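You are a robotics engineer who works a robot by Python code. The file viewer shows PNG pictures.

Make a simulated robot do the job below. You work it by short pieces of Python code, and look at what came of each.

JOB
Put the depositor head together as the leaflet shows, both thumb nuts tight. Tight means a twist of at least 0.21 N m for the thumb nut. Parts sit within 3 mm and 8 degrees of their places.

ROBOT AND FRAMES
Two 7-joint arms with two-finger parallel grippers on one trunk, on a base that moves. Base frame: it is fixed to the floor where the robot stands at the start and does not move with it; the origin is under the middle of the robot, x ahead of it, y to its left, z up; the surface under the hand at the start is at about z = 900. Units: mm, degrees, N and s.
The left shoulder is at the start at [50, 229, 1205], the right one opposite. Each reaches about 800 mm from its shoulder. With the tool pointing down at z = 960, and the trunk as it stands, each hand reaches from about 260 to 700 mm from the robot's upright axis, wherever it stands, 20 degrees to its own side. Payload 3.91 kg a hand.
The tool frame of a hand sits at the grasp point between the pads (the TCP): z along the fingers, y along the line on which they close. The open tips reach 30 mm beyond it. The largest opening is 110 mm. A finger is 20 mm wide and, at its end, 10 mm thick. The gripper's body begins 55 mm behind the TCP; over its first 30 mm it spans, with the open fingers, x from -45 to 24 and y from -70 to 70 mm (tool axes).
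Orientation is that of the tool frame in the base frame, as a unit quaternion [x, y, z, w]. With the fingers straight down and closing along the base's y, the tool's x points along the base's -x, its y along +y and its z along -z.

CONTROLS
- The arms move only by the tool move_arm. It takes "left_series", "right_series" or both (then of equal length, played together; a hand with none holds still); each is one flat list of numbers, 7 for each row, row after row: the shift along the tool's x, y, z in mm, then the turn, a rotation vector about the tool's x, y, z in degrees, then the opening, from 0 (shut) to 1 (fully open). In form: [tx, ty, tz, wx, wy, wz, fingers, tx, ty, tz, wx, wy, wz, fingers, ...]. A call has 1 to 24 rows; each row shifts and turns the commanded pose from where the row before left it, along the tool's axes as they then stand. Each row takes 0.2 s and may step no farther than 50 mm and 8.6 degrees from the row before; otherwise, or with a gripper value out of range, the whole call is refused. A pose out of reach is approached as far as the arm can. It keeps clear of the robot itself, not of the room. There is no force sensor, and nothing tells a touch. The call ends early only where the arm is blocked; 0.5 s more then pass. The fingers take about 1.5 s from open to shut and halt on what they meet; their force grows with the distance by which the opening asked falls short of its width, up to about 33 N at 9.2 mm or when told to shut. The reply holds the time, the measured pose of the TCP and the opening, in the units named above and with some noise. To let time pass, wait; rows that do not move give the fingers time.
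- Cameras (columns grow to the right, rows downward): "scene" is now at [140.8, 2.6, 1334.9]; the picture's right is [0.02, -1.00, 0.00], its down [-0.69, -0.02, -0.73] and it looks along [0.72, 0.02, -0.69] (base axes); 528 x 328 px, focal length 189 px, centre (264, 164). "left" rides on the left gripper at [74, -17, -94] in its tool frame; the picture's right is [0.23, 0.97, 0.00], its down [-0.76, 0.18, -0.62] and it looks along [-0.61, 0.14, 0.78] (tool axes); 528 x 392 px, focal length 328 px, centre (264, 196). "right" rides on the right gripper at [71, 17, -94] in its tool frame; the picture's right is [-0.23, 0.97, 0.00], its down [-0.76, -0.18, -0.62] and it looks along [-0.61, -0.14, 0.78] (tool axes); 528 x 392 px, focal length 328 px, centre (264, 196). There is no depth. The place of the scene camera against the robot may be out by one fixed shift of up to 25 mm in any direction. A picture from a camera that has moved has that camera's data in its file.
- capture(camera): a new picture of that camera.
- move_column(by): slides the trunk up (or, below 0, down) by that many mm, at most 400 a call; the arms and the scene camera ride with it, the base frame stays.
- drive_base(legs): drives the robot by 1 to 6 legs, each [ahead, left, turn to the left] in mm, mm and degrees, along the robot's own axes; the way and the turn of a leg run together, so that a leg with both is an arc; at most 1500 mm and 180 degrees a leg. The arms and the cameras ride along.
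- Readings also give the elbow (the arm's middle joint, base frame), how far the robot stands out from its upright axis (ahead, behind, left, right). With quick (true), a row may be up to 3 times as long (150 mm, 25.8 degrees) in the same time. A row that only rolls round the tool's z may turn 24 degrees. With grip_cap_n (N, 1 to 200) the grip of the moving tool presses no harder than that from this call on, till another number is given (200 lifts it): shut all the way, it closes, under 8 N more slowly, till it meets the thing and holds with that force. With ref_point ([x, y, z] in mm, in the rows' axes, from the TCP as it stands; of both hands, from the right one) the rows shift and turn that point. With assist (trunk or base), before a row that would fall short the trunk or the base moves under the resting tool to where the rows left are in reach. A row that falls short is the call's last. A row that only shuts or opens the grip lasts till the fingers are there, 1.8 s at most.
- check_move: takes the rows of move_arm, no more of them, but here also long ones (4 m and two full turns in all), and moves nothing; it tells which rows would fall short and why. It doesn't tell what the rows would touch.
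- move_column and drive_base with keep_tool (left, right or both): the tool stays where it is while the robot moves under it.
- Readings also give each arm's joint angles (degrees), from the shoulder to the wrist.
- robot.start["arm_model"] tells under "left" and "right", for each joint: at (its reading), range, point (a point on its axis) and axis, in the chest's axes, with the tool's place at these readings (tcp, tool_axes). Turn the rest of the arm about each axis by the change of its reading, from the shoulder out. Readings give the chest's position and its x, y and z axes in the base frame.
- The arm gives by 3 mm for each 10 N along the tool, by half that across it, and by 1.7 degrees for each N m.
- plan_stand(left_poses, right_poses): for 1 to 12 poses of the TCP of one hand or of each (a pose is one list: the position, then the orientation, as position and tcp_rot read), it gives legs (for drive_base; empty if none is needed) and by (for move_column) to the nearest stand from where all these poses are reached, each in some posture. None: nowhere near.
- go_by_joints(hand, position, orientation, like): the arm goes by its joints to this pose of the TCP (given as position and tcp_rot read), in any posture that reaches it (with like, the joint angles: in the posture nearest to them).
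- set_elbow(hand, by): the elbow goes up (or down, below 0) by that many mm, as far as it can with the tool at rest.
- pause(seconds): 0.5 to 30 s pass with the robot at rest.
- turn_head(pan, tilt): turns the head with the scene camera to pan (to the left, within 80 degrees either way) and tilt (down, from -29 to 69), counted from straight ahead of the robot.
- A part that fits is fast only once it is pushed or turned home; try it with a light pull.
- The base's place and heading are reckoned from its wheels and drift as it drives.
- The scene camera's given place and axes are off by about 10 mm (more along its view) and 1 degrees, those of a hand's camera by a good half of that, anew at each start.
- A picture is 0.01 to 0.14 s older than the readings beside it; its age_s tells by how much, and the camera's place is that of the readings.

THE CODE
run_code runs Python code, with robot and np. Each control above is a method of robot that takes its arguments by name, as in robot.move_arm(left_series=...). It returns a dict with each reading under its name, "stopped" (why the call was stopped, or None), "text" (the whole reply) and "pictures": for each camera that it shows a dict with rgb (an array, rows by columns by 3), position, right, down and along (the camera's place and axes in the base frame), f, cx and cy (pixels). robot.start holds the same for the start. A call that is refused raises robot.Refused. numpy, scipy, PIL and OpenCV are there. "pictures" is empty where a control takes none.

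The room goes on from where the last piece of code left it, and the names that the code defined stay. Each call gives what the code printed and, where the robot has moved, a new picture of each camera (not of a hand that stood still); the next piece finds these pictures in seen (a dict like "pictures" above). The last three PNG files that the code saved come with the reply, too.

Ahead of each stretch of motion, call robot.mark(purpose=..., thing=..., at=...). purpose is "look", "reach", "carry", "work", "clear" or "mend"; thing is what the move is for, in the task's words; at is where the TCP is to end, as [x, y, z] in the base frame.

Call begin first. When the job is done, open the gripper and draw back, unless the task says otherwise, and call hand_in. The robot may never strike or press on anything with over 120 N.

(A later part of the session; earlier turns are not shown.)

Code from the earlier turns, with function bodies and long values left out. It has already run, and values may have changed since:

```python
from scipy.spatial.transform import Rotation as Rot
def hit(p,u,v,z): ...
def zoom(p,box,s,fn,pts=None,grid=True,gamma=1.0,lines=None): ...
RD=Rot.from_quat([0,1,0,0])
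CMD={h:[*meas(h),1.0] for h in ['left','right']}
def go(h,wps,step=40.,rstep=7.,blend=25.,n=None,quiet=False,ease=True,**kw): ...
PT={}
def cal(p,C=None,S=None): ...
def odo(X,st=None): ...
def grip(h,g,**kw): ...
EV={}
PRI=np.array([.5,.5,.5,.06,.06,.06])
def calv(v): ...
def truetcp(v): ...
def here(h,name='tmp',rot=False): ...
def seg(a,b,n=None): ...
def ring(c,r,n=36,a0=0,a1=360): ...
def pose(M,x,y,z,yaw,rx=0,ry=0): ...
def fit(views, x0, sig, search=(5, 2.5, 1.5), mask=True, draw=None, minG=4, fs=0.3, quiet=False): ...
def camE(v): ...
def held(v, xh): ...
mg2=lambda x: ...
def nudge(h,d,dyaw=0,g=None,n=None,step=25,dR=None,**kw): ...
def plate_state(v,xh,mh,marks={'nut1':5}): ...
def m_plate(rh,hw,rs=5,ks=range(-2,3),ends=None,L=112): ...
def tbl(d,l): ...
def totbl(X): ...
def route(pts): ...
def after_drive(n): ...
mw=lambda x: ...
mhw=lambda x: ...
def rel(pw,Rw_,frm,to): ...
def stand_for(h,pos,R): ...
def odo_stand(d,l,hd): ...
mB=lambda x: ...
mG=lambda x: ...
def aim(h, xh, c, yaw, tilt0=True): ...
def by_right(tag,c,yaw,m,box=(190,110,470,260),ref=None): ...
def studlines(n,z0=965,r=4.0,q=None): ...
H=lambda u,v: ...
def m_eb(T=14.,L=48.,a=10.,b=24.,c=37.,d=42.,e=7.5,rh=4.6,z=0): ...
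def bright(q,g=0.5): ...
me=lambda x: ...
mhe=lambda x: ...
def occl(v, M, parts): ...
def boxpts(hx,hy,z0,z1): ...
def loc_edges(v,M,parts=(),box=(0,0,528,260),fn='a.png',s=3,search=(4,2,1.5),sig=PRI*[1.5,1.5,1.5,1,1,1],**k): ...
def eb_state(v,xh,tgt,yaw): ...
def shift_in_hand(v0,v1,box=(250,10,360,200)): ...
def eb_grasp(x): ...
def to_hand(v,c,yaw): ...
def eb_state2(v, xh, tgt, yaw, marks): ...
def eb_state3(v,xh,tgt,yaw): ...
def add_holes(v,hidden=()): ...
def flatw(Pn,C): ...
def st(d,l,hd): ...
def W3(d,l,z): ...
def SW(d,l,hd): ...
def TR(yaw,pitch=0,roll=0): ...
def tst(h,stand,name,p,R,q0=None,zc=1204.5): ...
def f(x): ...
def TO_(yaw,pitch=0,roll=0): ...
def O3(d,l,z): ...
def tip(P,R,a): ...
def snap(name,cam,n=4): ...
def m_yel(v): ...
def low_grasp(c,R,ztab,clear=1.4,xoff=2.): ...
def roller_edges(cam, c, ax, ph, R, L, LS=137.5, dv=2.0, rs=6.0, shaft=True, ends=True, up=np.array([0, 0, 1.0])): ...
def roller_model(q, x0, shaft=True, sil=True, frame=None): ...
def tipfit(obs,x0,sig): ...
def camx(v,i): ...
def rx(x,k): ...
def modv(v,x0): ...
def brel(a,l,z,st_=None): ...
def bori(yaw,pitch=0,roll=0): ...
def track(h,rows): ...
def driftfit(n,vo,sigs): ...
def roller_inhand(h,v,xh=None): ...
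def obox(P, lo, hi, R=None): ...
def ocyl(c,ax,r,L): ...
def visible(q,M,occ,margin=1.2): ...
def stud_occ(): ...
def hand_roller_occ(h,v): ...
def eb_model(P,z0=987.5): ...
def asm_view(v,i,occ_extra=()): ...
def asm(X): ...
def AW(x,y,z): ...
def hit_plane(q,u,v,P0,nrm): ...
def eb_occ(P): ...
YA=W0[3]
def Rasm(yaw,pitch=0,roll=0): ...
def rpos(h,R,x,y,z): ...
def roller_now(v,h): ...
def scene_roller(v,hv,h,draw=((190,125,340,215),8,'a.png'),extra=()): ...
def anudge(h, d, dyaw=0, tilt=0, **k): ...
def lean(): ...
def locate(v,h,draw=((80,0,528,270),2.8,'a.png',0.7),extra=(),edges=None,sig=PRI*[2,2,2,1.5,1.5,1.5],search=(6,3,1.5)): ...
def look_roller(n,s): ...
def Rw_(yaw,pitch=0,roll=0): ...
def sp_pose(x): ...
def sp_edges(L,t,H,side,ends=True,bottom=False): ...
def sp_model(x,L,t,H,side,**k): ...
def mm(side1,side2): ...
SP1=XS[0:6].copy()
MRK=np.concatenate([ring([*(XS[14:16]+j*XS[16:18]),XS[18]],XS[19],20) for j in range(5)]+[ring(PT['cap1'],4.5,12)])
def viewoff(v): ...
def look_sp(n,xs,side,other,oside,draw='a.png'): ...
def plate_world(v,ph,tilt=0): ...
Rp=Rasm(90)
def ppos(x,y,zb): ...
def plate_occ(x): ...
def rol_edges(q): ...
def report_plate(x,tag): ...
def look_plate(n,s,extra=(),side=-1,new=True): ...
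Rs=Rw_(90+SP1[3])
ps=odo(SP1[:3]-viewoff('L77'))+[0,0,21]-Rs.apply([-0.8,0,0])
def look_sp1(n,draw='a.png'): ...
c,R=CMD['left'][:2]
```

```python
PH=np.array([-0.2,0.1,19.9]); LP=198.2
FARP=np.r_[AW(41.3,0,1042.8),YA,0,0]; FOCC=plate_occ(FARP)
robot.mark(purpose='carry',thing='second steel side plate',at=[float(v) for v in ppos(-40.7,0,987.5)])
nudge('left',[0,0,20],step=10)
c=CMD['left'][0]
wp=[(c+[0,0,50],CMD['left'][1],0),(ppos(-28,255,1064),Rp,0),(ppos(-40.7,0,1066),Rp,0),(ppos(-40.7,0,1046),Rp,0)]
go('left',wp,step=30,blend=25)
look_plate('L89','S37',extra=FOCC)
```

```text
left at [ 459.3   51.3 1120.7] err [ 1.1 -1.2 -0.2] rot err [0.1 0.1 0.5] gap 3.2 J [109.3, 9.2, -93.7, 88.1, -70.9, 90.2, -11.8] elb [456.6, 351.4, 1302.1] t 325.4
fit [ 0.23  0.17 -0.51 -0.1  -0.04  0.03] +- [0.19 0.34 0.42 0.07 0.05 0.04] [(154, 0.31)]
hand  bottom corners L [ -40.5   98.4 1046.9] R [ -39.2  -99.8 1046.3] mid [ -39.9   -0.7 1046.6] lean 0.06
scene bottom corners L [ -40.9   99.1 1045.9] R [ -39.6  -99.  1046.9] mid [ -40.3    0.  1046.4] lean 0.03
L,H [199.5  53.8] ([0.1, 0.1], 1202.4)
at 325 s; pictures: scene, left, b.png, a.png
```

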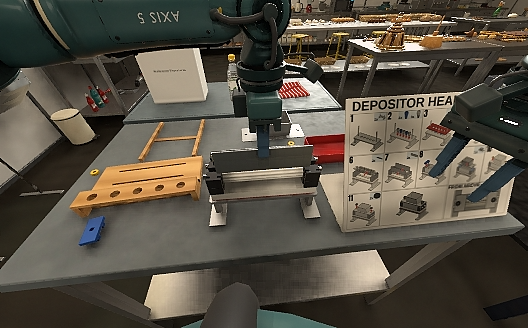

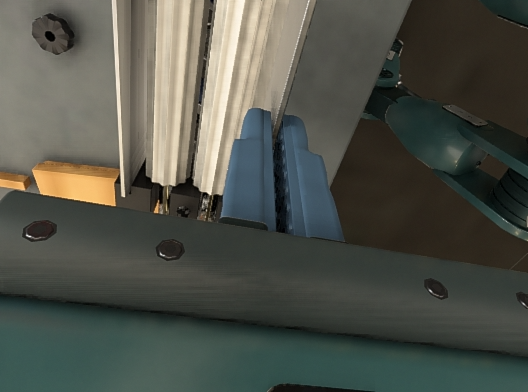

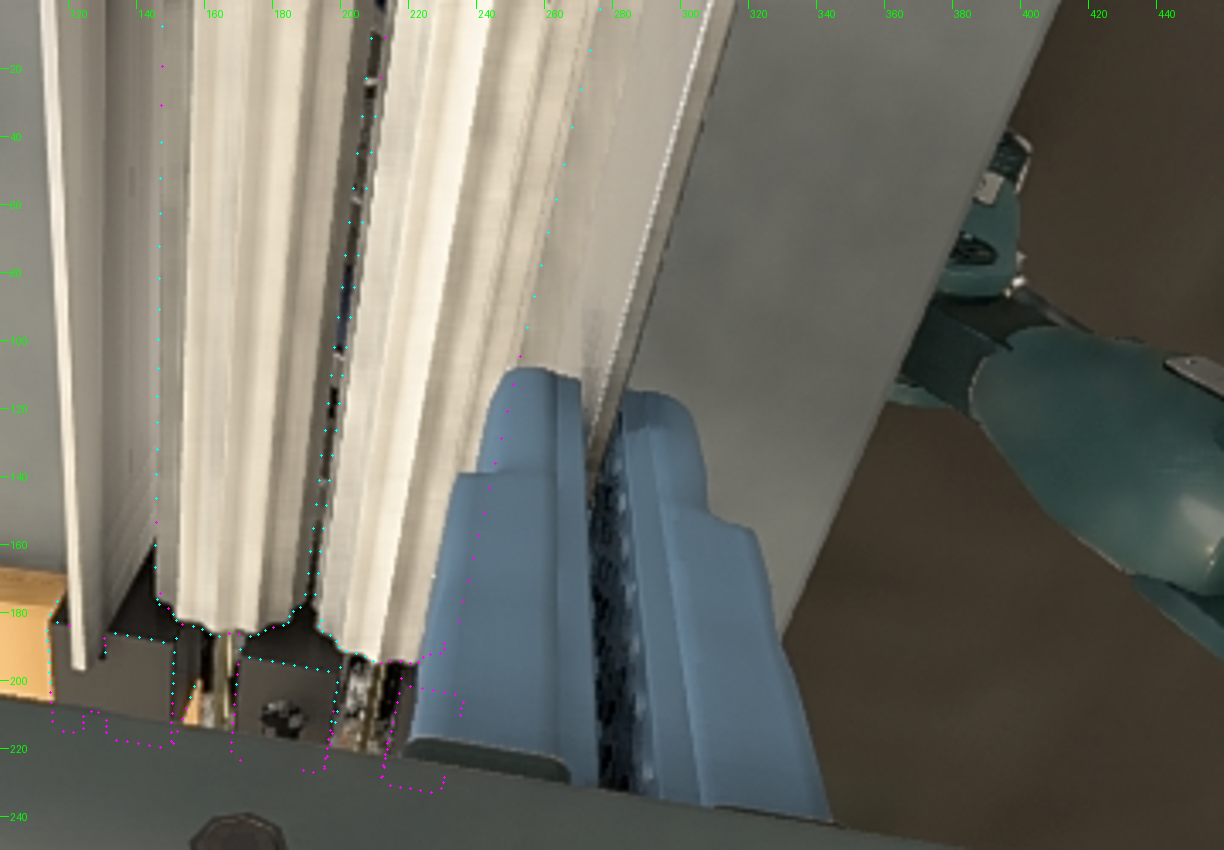

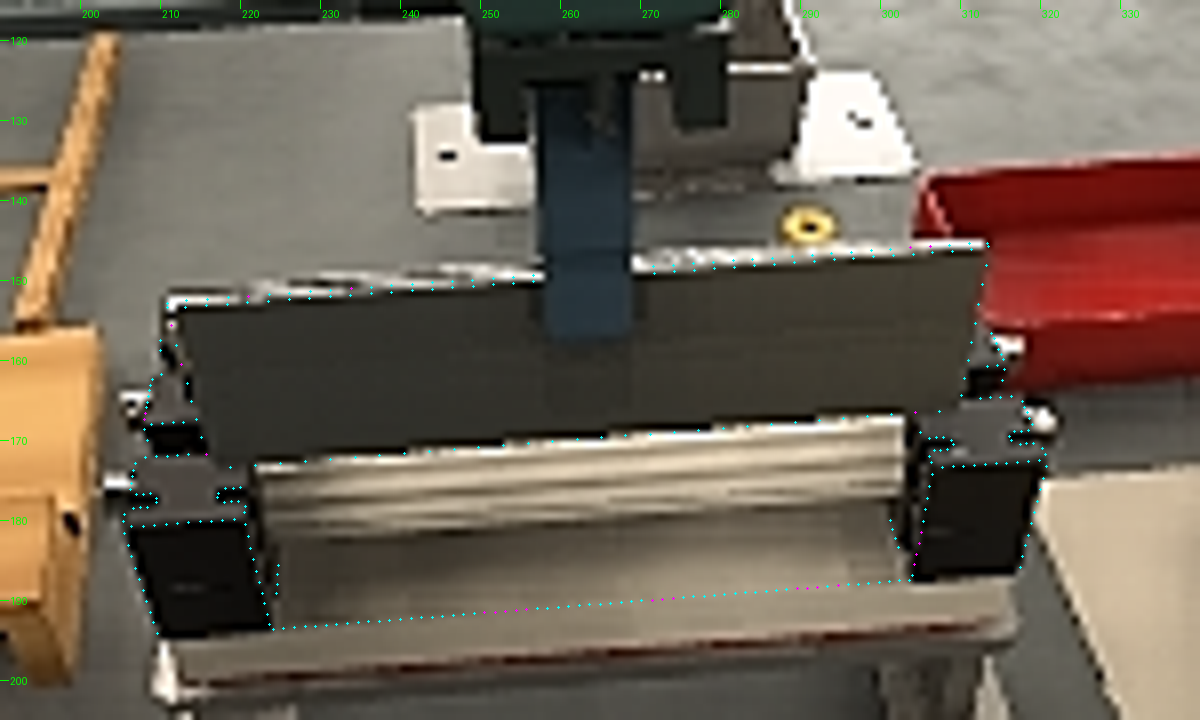

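```python
anudge('left',[-0.6,0.2,-8],dyaw=-0.2,n=4)
look_plate('L90','S38',extra=FOCC)
```

```text
fit [-0.34  0.13 -0.73 -0.1  -0.03  0.01] +- [0.18 0.34 0.41 0.07 0.05 0.04] [(141, 0.3)]
hand  bottom corners L [ -40.5   99.5 1039.9] R [ -39.5  -98.7 1038.9] mid [ -40.     0.4 1039.4] lean 0.01
scene bottom corners L [ -41.   100.2 1038.9] R [ -40.1  -98.  1039.3] mid [ -40.5    1.1 1039.1] lean -0.01
L,H [199.3  54.2] ([0.1, 0.0], 1202.4)
at 326 s; pictures: scene, left, b.png, a.png
```

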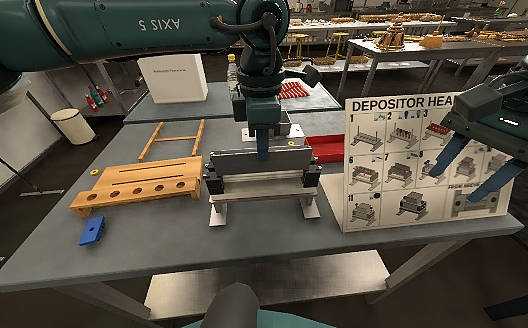

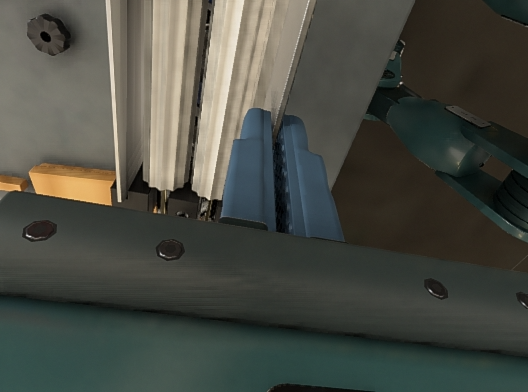

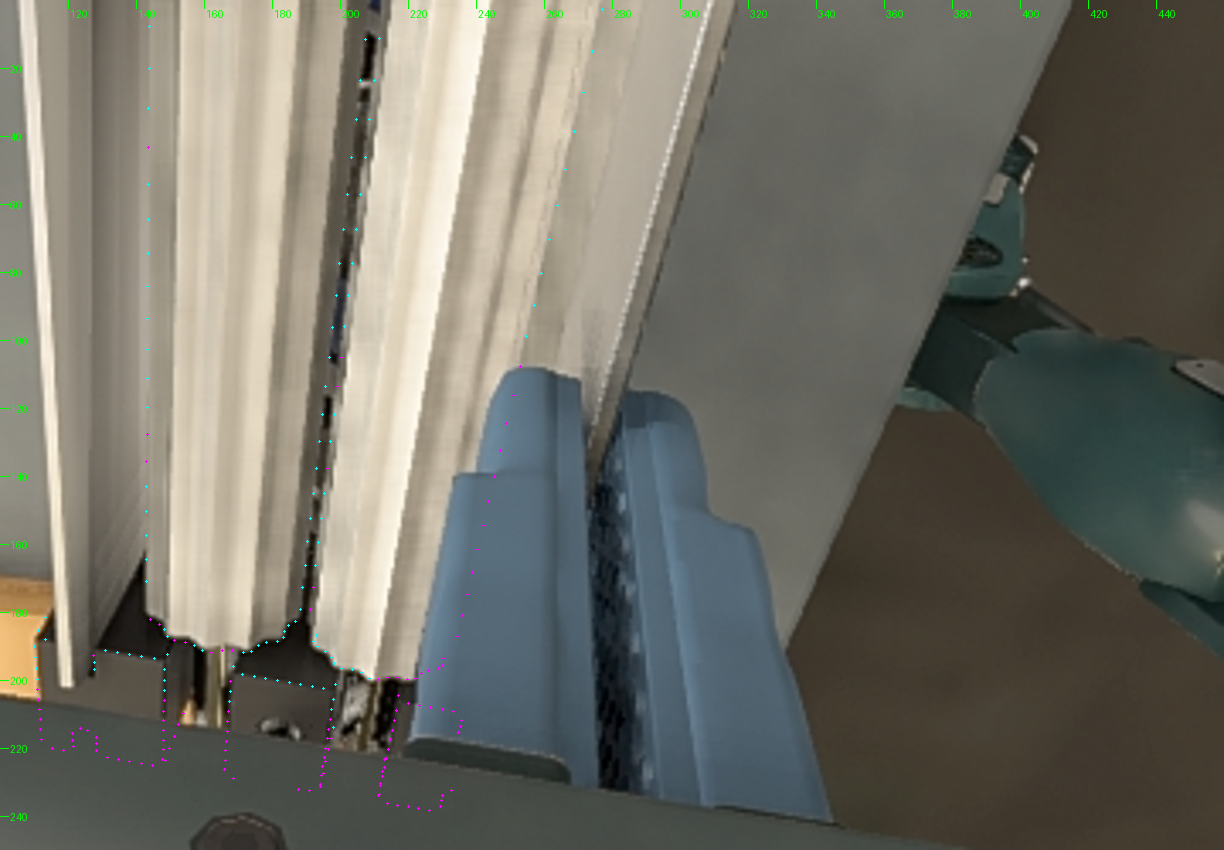

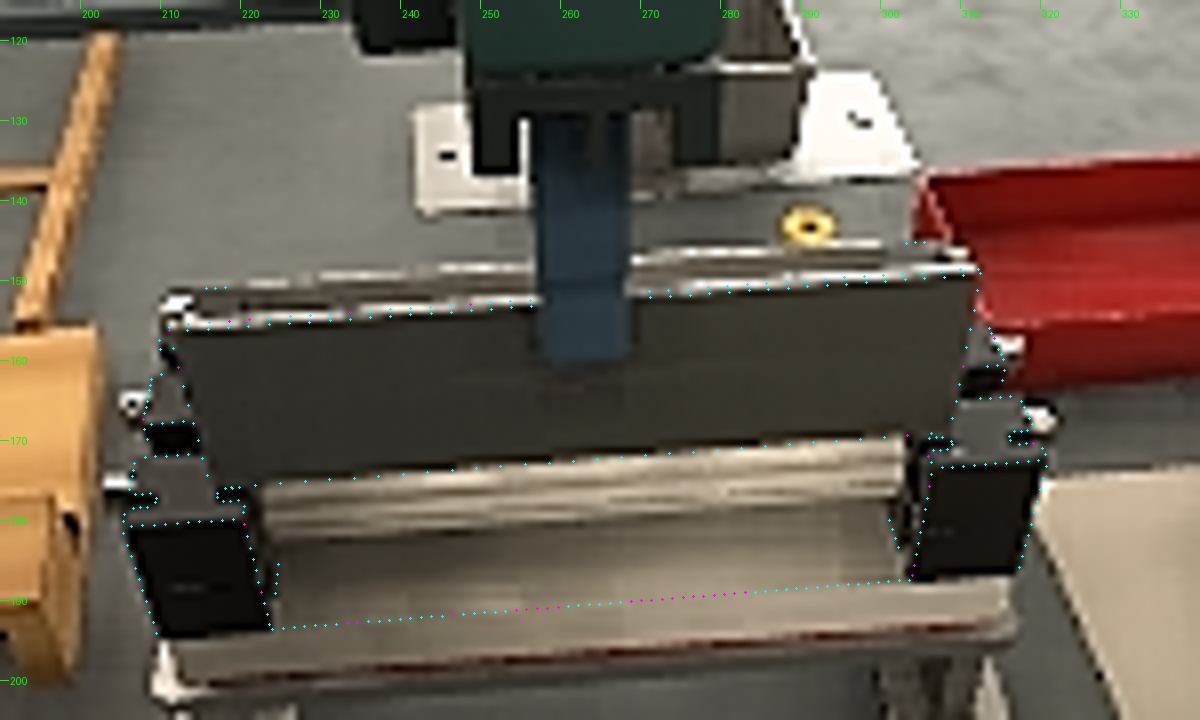

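```python
anudge('left',[-0.4,-0.6,-2],dyaw=-0.25,n=2)
look_plate('L91','S39',extra=FOCC)
```

```text
fit [ 0.01  0.37 -0.49 -0.1  -0.06 -0.06] +- [0.19 0.34 0.43 0.07 0.06 0.04] [(137, 0.31)]
hand  bottom corners L [ -40.3   98.9 1038.2] R [ -41.2  -99.3 1037.1] mid [ -40.8   -0.2 1037.7] lean -0.01
scene bottom corners L [ -40.6   98.8 1037. ] R [ -41.4  -99.4 1037.9] mid [ -41.    -0.3 1037.5] lean -0.04
L,H [199.3  53.8] ([0.1, -0.1], 1202.4)
at 327 s; pictures: scene, b.png, a.png
```

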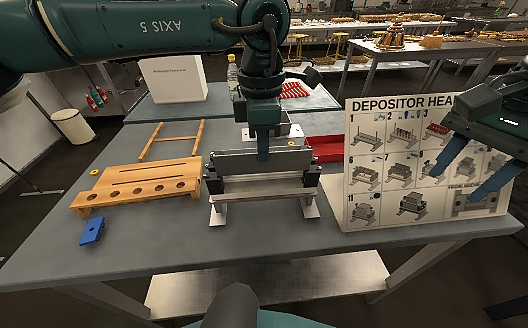

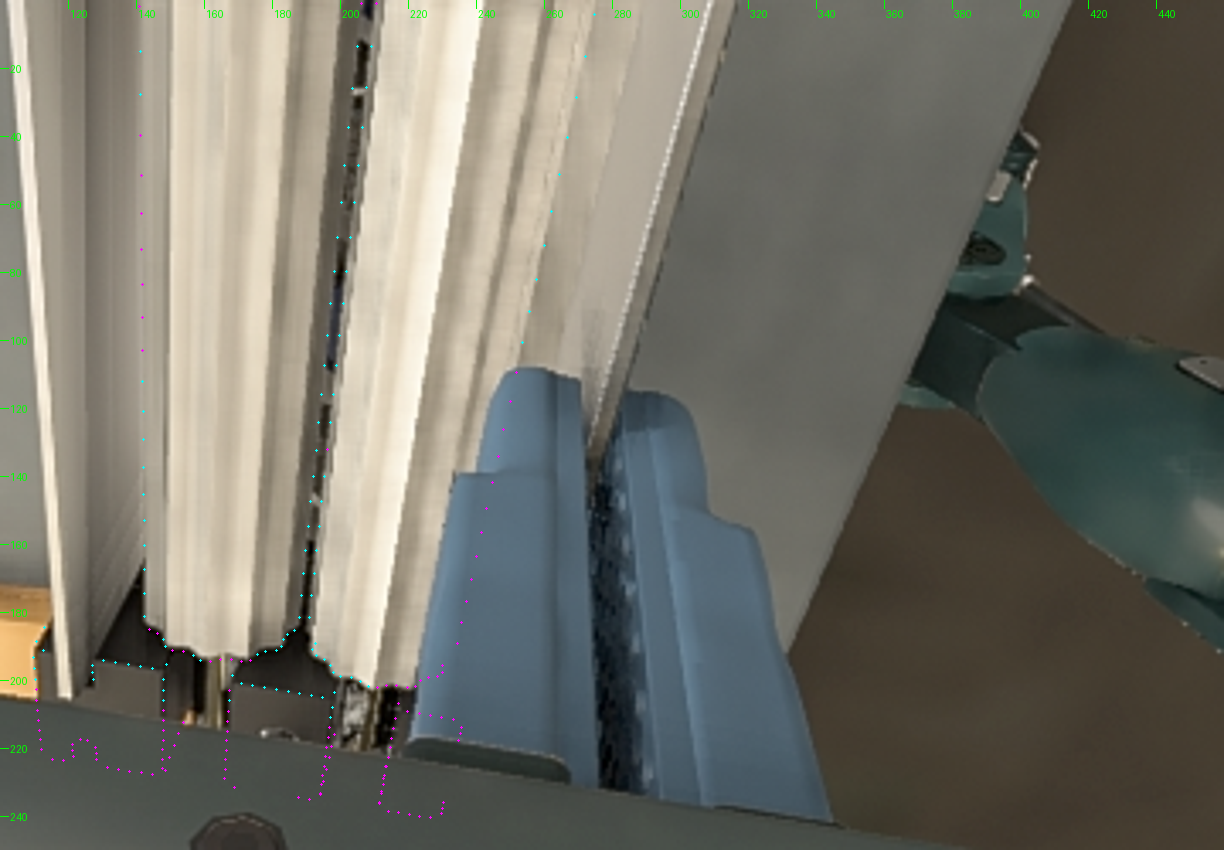

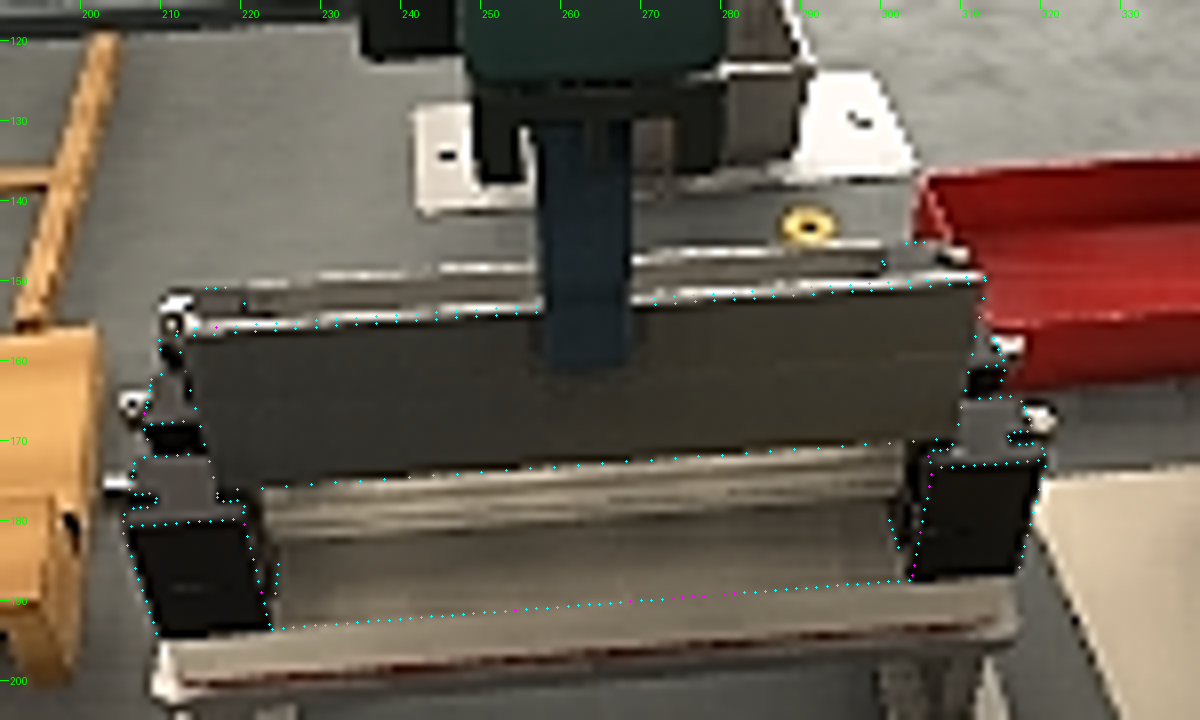

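```python
anudge('left',[0,0,-7],n=5)
look_plate('L92','S40',extra=FOCC)
```

```text
fit [ 0.2   0.48 -0.23 -0.07 -0.02 -0.04] +- [0.16 0.34 0.38 0.08 0.05 0.04] [(127, 0.22)]
hand  bottom corners L [ -40.9   99.1 1029.7] R [ -41.7  -99.1 1028.8] mid [ -41.3    0.  1029.2] lean -0.04
scene bottom corners L [ -41.1   98.6 1028.4] R [ -41.8  -99.6 1029.8] mid [ -41.4   -0.5 1029.1] lean -0.06
L,H [199.   54.2] ([0.1, 0.0], 1202.4)
at 328 s; pictures: scene, left, b.png, a.png
```

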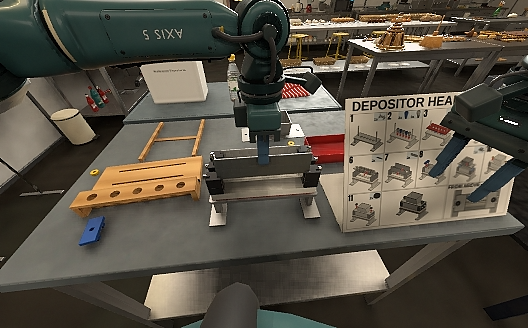

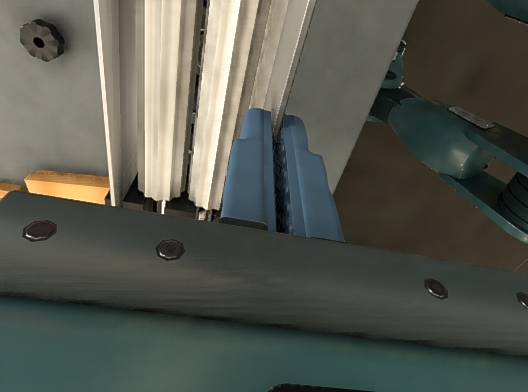

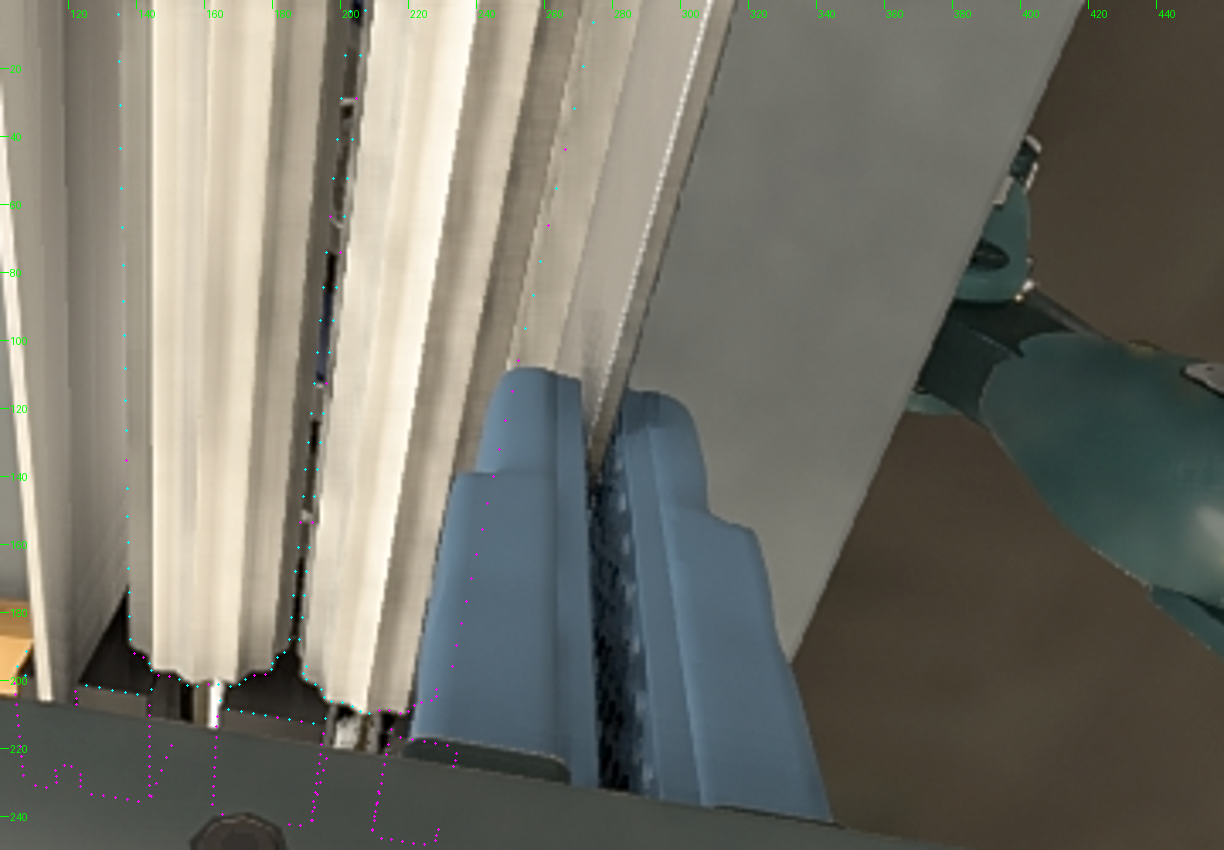

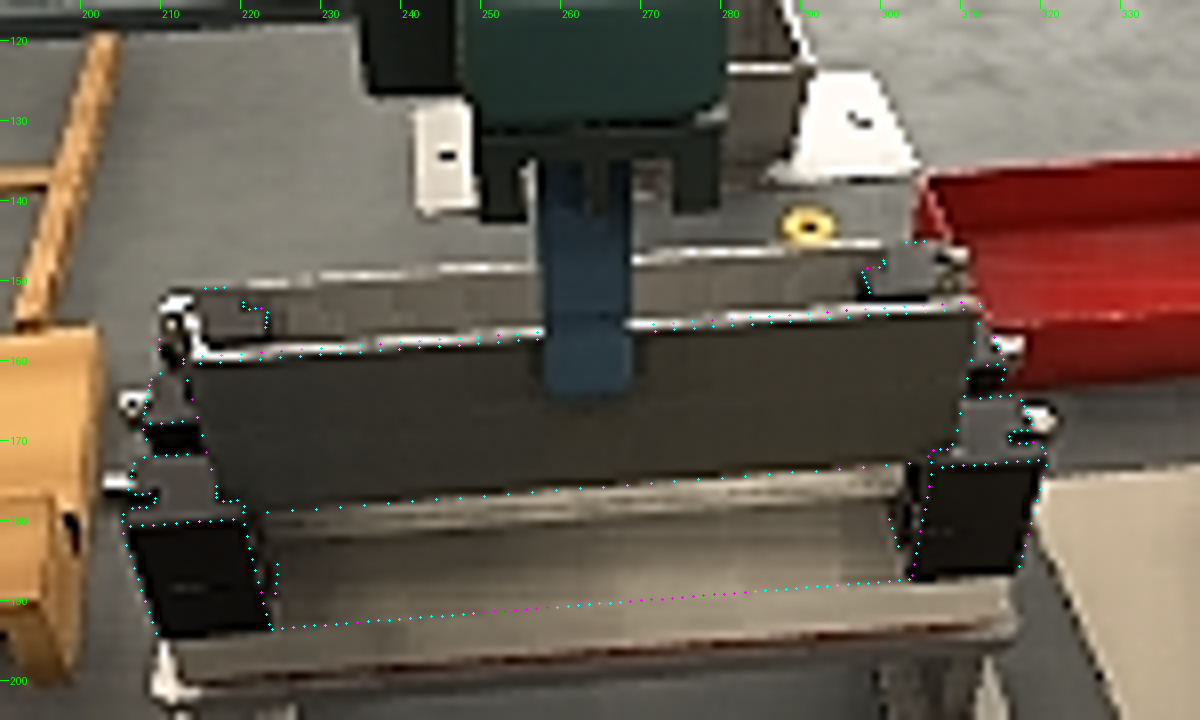

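```python
anudge('left',[0.4,0,-41.3],n=11)
look_plate('L93','S41',extra=FOCC)
```

```text
fit [-1.33  1.05 -0.75 -0.05  0.08  0.08] +- [0.12 0.38 0.31 0.08 0.04 0.05] [(81, 0.2)]
hand  bottom corners L [-40.9  99.3 989.2] R [-41.9 -98.9 988.6] mid [-41.4   0.2 988.9] lean 0.06
scene bottom corners L [-41.4  99.2 988. ] R [-42.3 -99.  989. ] mid [-41.9   0.1 988.5] lean 0.06
L,H [198.3  54.8] ([0.1, 0.0], 1202.4)
at 331 s; pictures: scene, left, b.png, a.png
```

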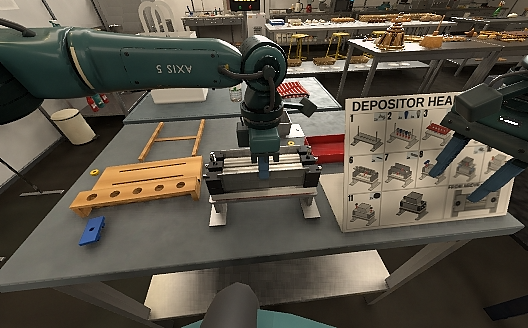

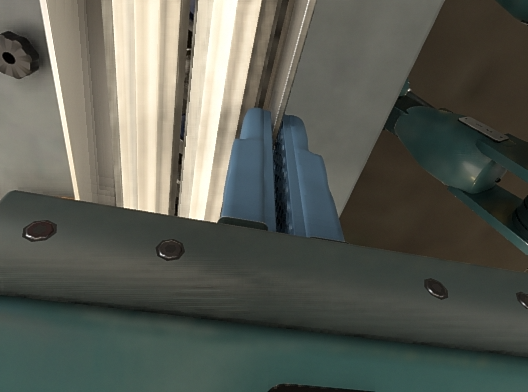

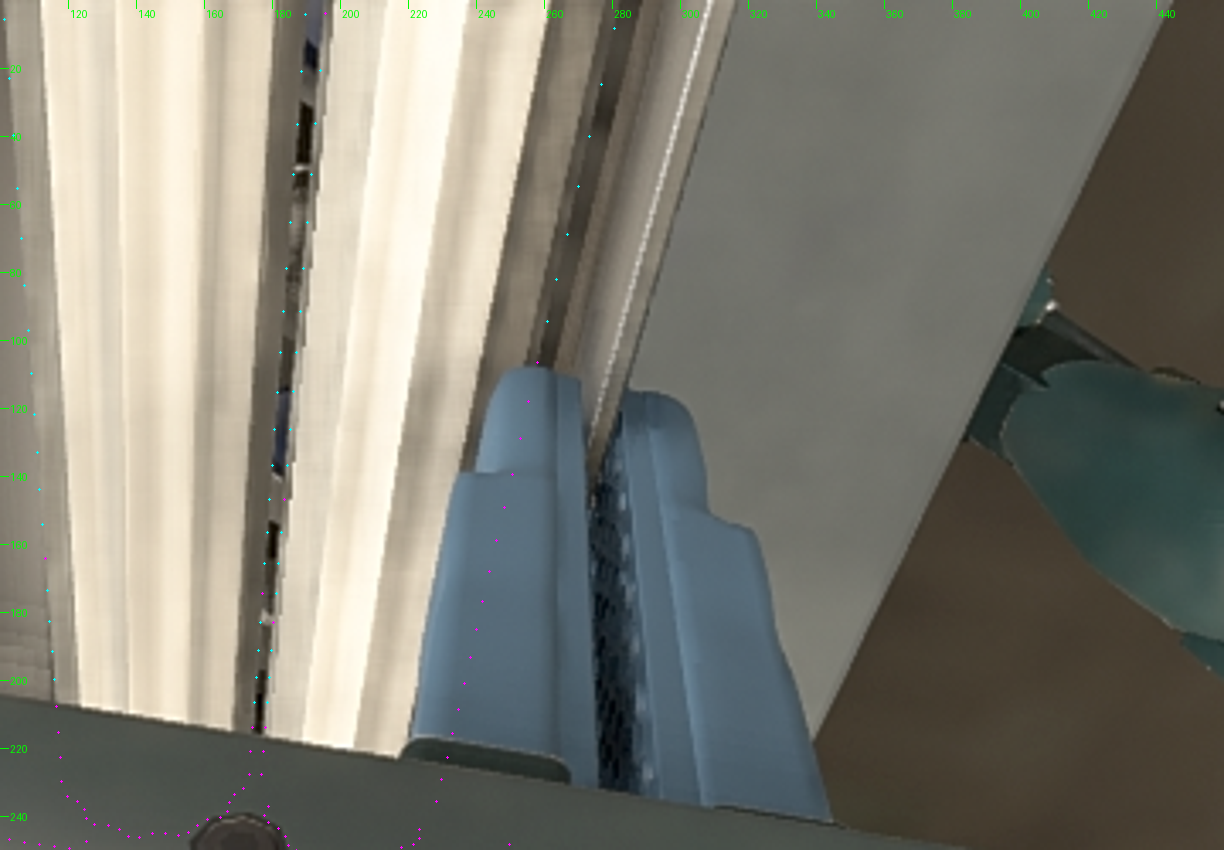

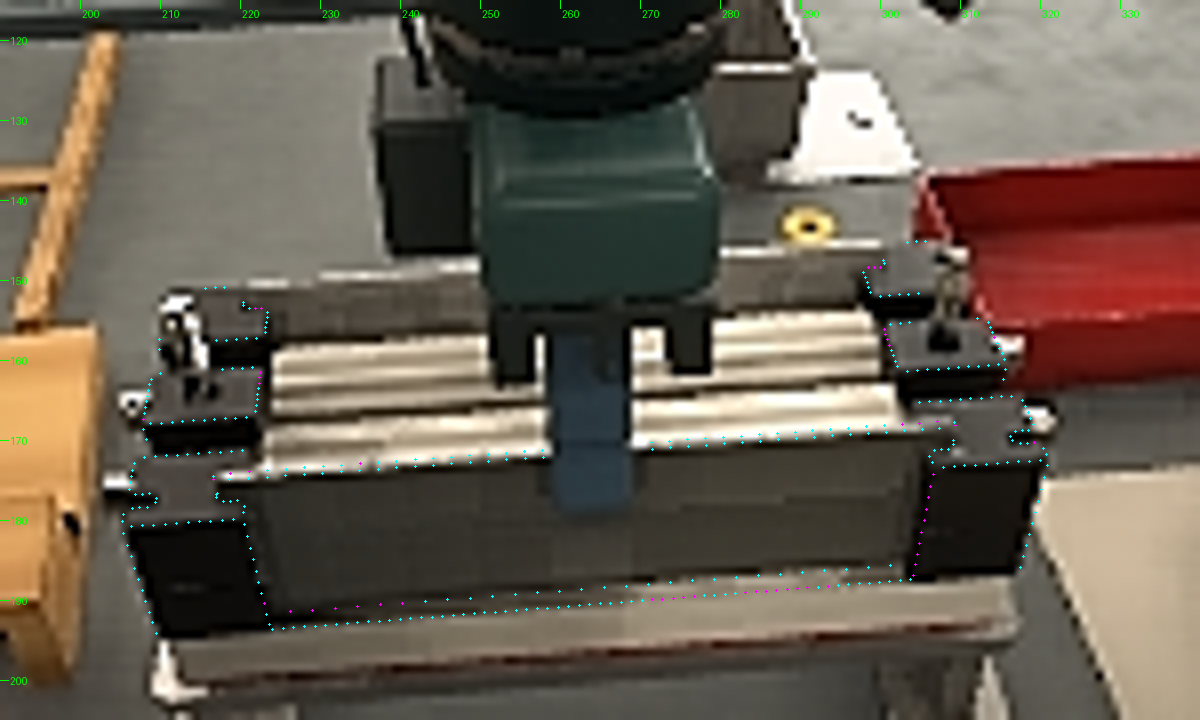

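```python
anudge('left',[0,0,-1.2],n=2); print(lean())
robot.mark(purpose='clear',thing='second steel side plate',at=[float(v) for v in CMD['left'][0]+[0,0,45]])
grip('left',0.11)
anudge('left',[0,0,42],step=22)
here('left','L94',rot=True); snap('S42','scene',8); EV['S42']=EV['S41']
zoom(cal('S42'),(190,115,340,205),8,'a.png')
for v,pts_ in (('R60',[(371,113.5),(449.5,81),(455,113),(380,143)]),('R61',[(380,121),(465,85),(470,119),(391,151.5)])):
    P=[asm(hit(calv(v),u,w,919.8)) for u,w in pts_]; print(np.round(P,1).tolist(),[round(np.linalg.norm(P[i]-P[i-1]),1) for i in range(4)])
zoom(calv('R63'),(380,85,500,180),10,'b.png'); zoom(calv('L86'),(365,190,480,255),10,'c.png')
```

```text
([0.1, 0.1], 1202.4)
gap 12.1 t 332.4
[[106.5, -55.8, 919.8], [170.0, -41.5, 919.8], [178.2, -72.0, 919.8], [114.0, -87.5, 919.8]] [np.float64(32.5), np.float64(65.1), np.float64(31.6), np.float64(66.0)]
[[106.0, -56.4, 919.8], [170.7, -41.7, 919.8], [178.3, -72.6, 919.8], [114.7, -88.4, 919.8]] [np.float64(33.1), np.float64(66.3), np.float64(31.9), np.float64(65.6)]
at 334 s; pictures: scene, left, a.png, b.png, c.png
```

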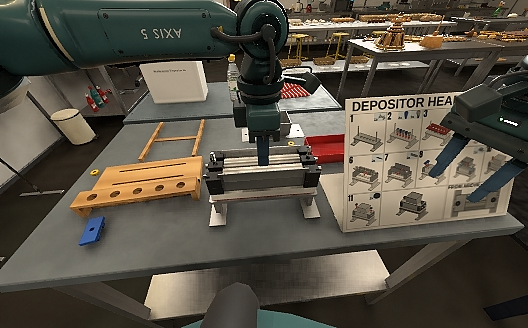

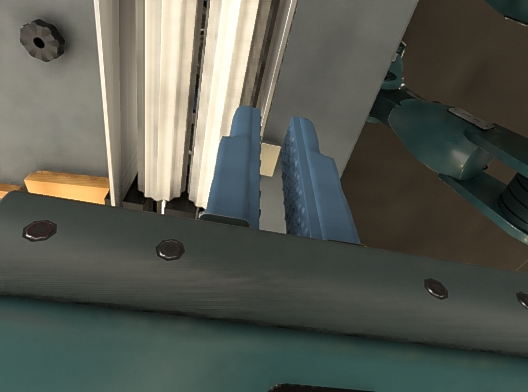

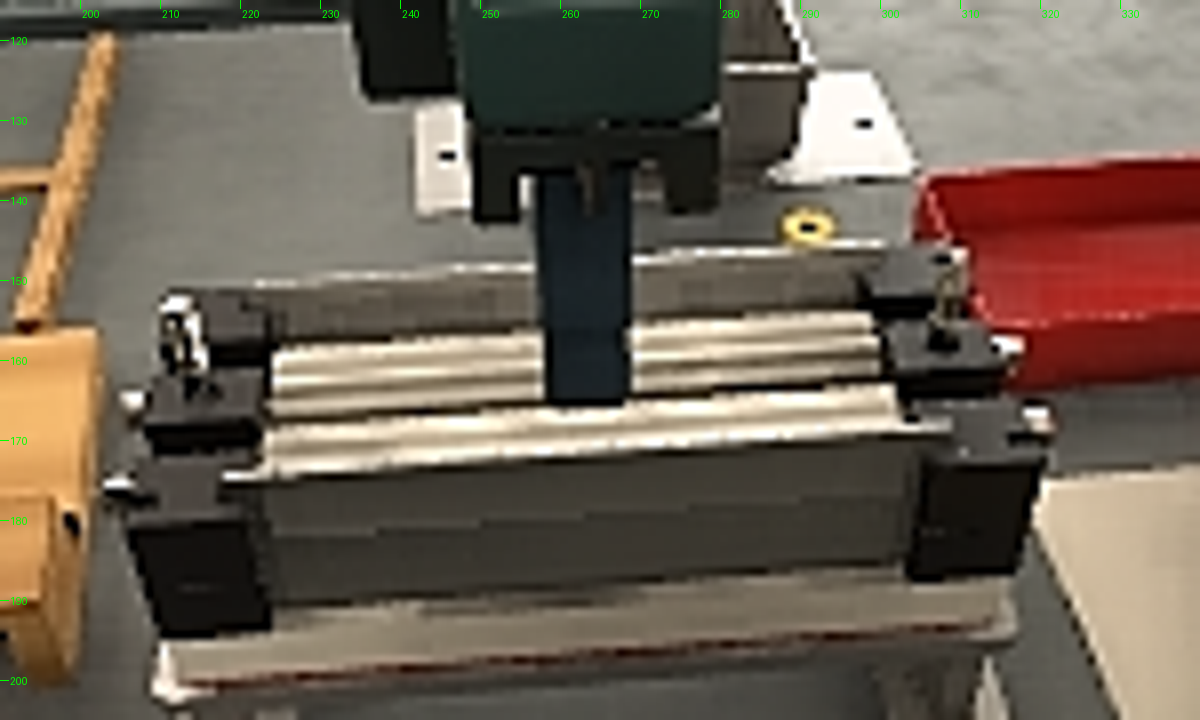

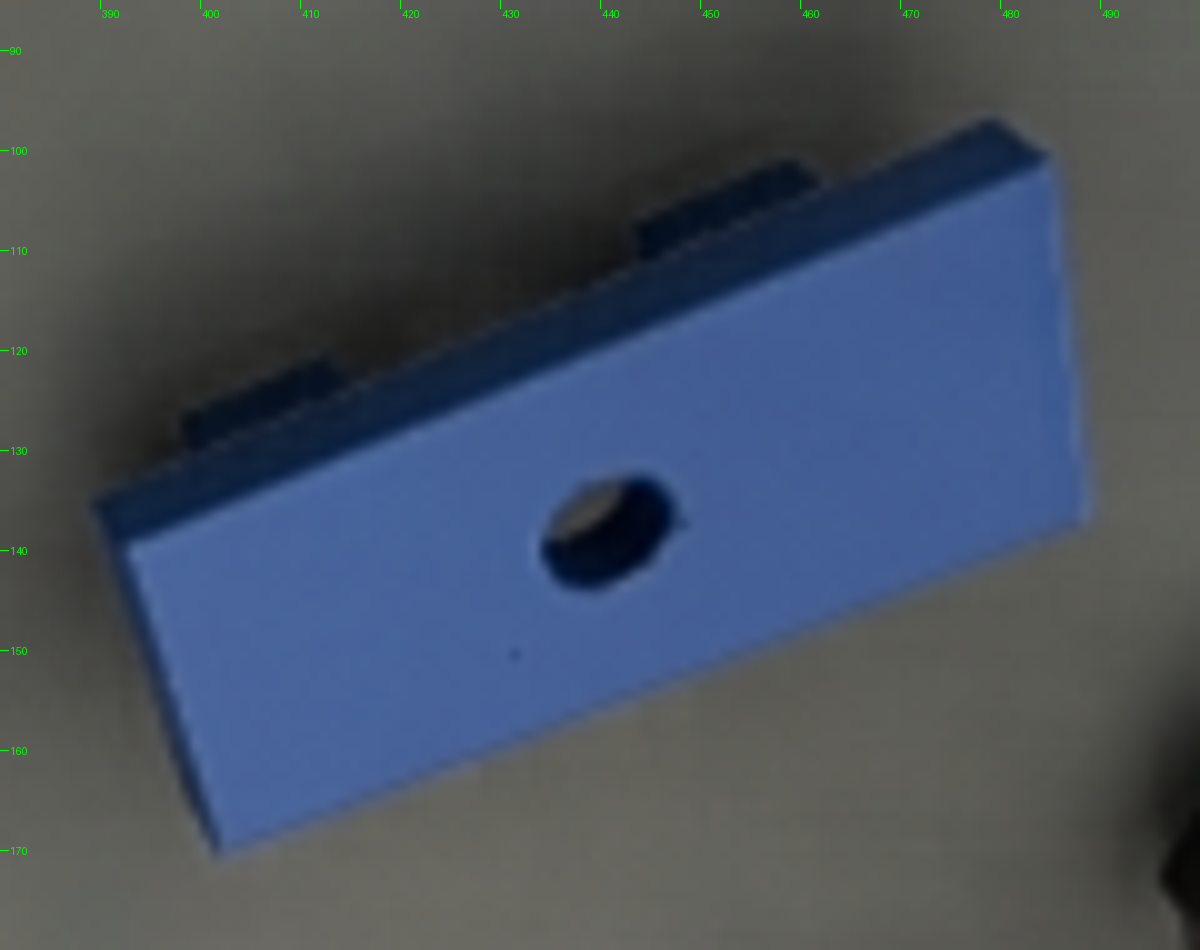

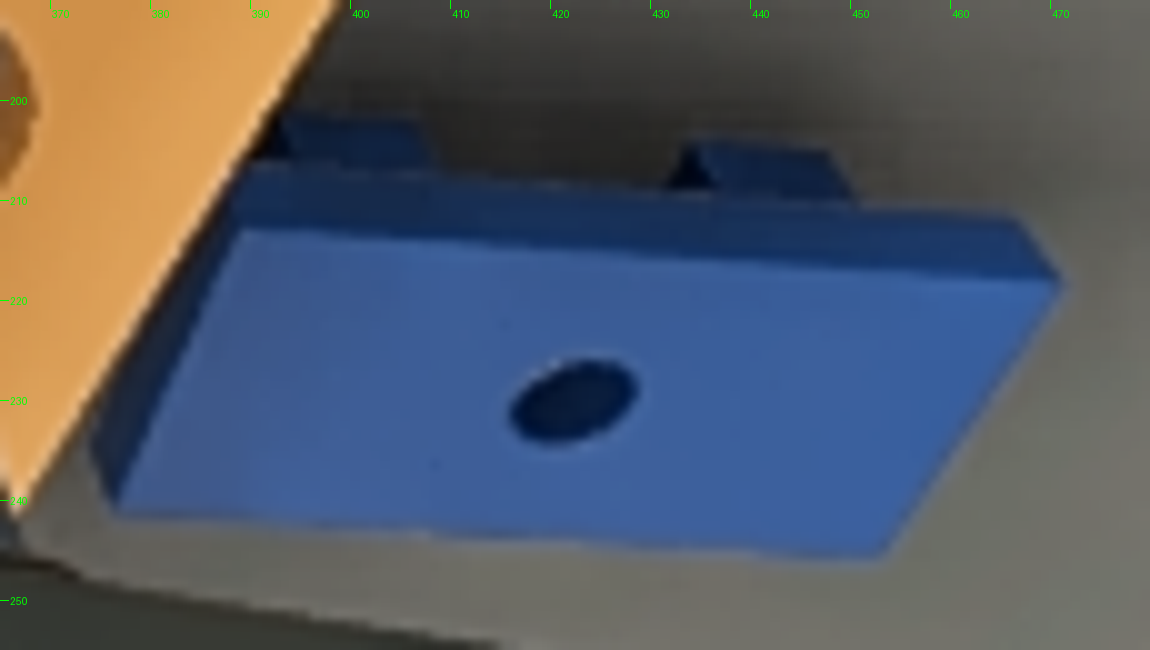

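```python
def cap_top(a=32.7,b=16.,r=4.5): return np.concatenate([seg([-a,s*b,0],[a,s*b,0],20) for s in(-1,1)]+[seg([s*a,-b,0],[s*a,b,0],10) for s in(-1,1)]+[ring([0,0,0],r,20)])
def cap_model(q,x0,lugs=True):
    c=Rot.from_euler('z',-x0[3],degrees=True).apply(q['position']-x0[:3]); sx=np.sign(c[0]) if abs(c[0])>33 else 0; sy=np.sign(c[1]) if abs(c[1])>16 else 0
    def m(x):
        a,b,t=x[4:7]; E=[cap_top(a,b)]
        if sx: E.append(seg([sx*a,-b,-t],[sx*a,b,-t],10))
        if sy: E.append(seg([-a,sy*b,-t],[a,sy*b,-t],20))
        return pose(np.concatenate(E),*x[:4])
    return m
x0=np.r_[PT['cap2'],YA+13,32.7,16,7]
XC2=fit([(calv(v),cap_model(calv(v),x0)) for v in('R60','R62','R63')],x0,[1,1,1.5,2,1,1,2],draw={2:((380,85,500,180),10,'a.png')})
P=[hit(calv('L86'),u,w,919) for u,w in[(389,213),(471,218)]]; d=P[0]-P[1]; y1=np.degrees(np.arctan2(d[1],d[0])); print(y1)
x0=np.r_[PT['cap1'],y1,XC2[4:]]
XC1=fit([(calv(v),cap_model(calv(v),x0)) for v in('L86','L76')],x0,[1,1,1.5,2,.2,.2,.3],draw={0:((365,190,480,255),10,'b.png')})
```

```text
fit [639.43 -94.64 918.52   2.86  32.96  16.     0.03] +- [0.16 0.36 0.51 0.1  0.08 0.06 0.12] [(110, 0.1), (110, 0.1), (110, 0.1)]
2.0011688433512576
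fit [524.72 414.69 918.86   1.51  32.98  16.01   0.02] +- [0.34 0.34 0.4  0.14 0.09 0.06 0.11] [(99, 0.1), (102, 0.1)]
at 334 s; pictures: a.png, b.png
```

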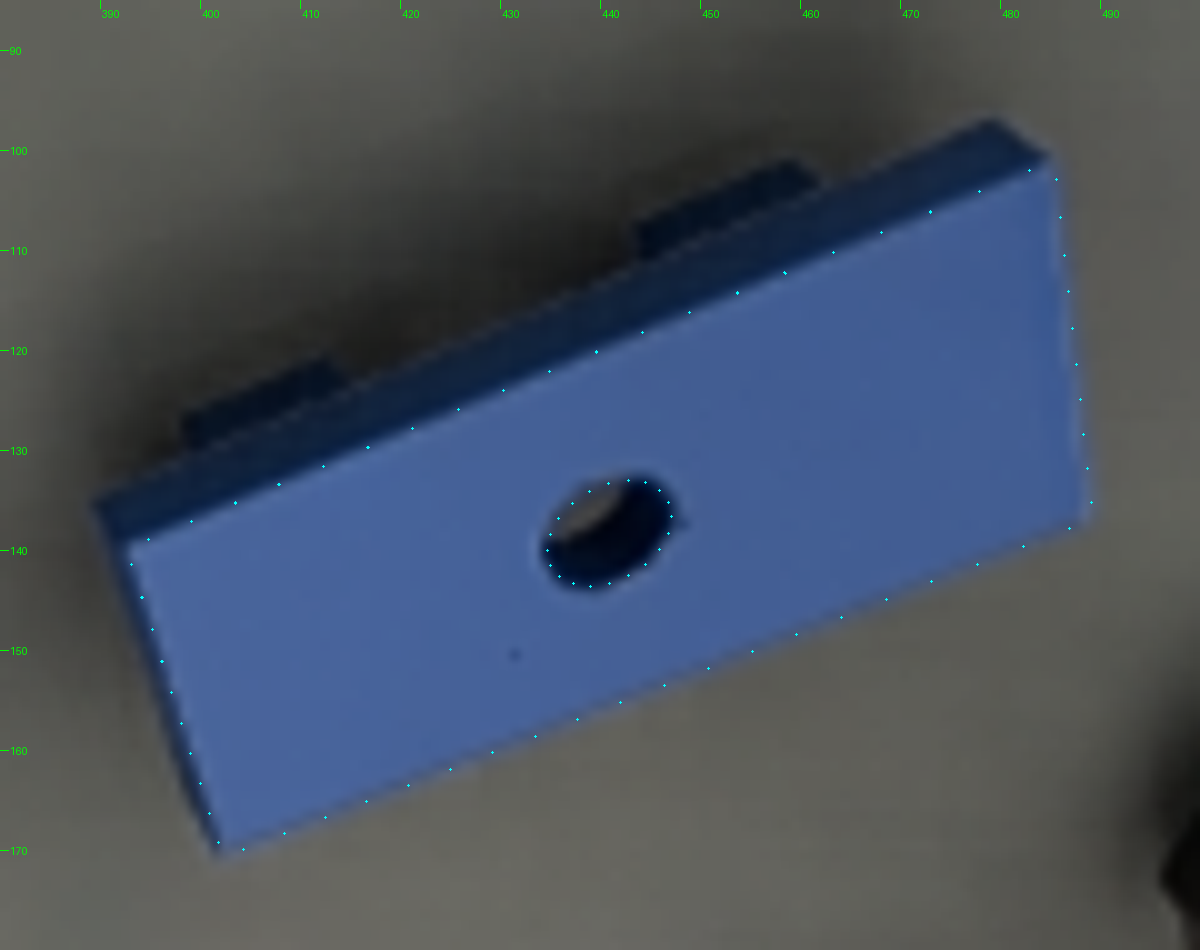

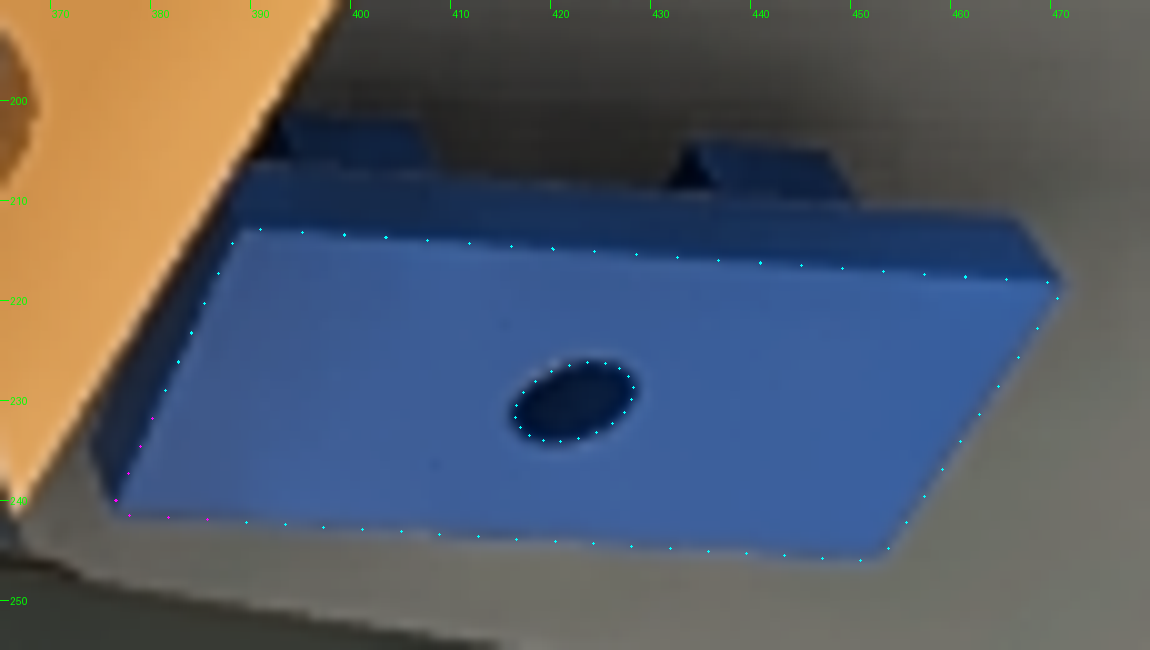

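```python
Rc=Rw_(XC1[3]); pc=odo(XC1[:3]-viewoff('L86'))+[0,0,21.5]
robot.mark(purpose='reach',thing='blue cap',at=[float(v) for v in pc])
go('left',[(odo(AW(-60,170,1112)),Rasm(55),0.25),(pc+[0,0,85],Rw_(XC1[3]+6),0.42),(pc+[0,0,30],Rc,0.42)],step=36,blend=40,rstep=8)
MCT=cap_top(33,16,4.7)
def see_cap(n,x0,draw='a.png',sig=[2,2,1,1.5]):
    here('left',n,rot=True); snap(n,'left',6); q=cal(n)
    x=fit([(q,lambda x:pose(MCT,*x))],x0[:4],sig,search=(7,3,1.5),draw={0:((180,0,380,230),4.5,draw)})
    p,R=truetcp(n); print('cap in tool',R.inv().apply(x[:3]-p).round(2),'yaw off',round(x[3]-(R*RD.inv()).as_euler('ZYX',degrees=True)[0],2)); return x
xc=see_cap('L95',XC1)
```

```text
left at [537.9 457.  969.3] err [ 0.5 -0.5 -1.4] rot err [-0.2 -0.3 -0.2] gap 46.2 J [88.8, 77.7, -97.2, 110.6, -93.2, 81.9, -134.6] elb [322.1, 663.4, 1199.9] t 337.2
fit [526.12 413.95 916.66   1.3 ] +- [0.12 0.06 0.27 0.12] [(79, 0.25)]
cap in tool [-0.4  0.  52.8] yaw off -0.11
at 337 s; pictures: scene, left, a.png
```

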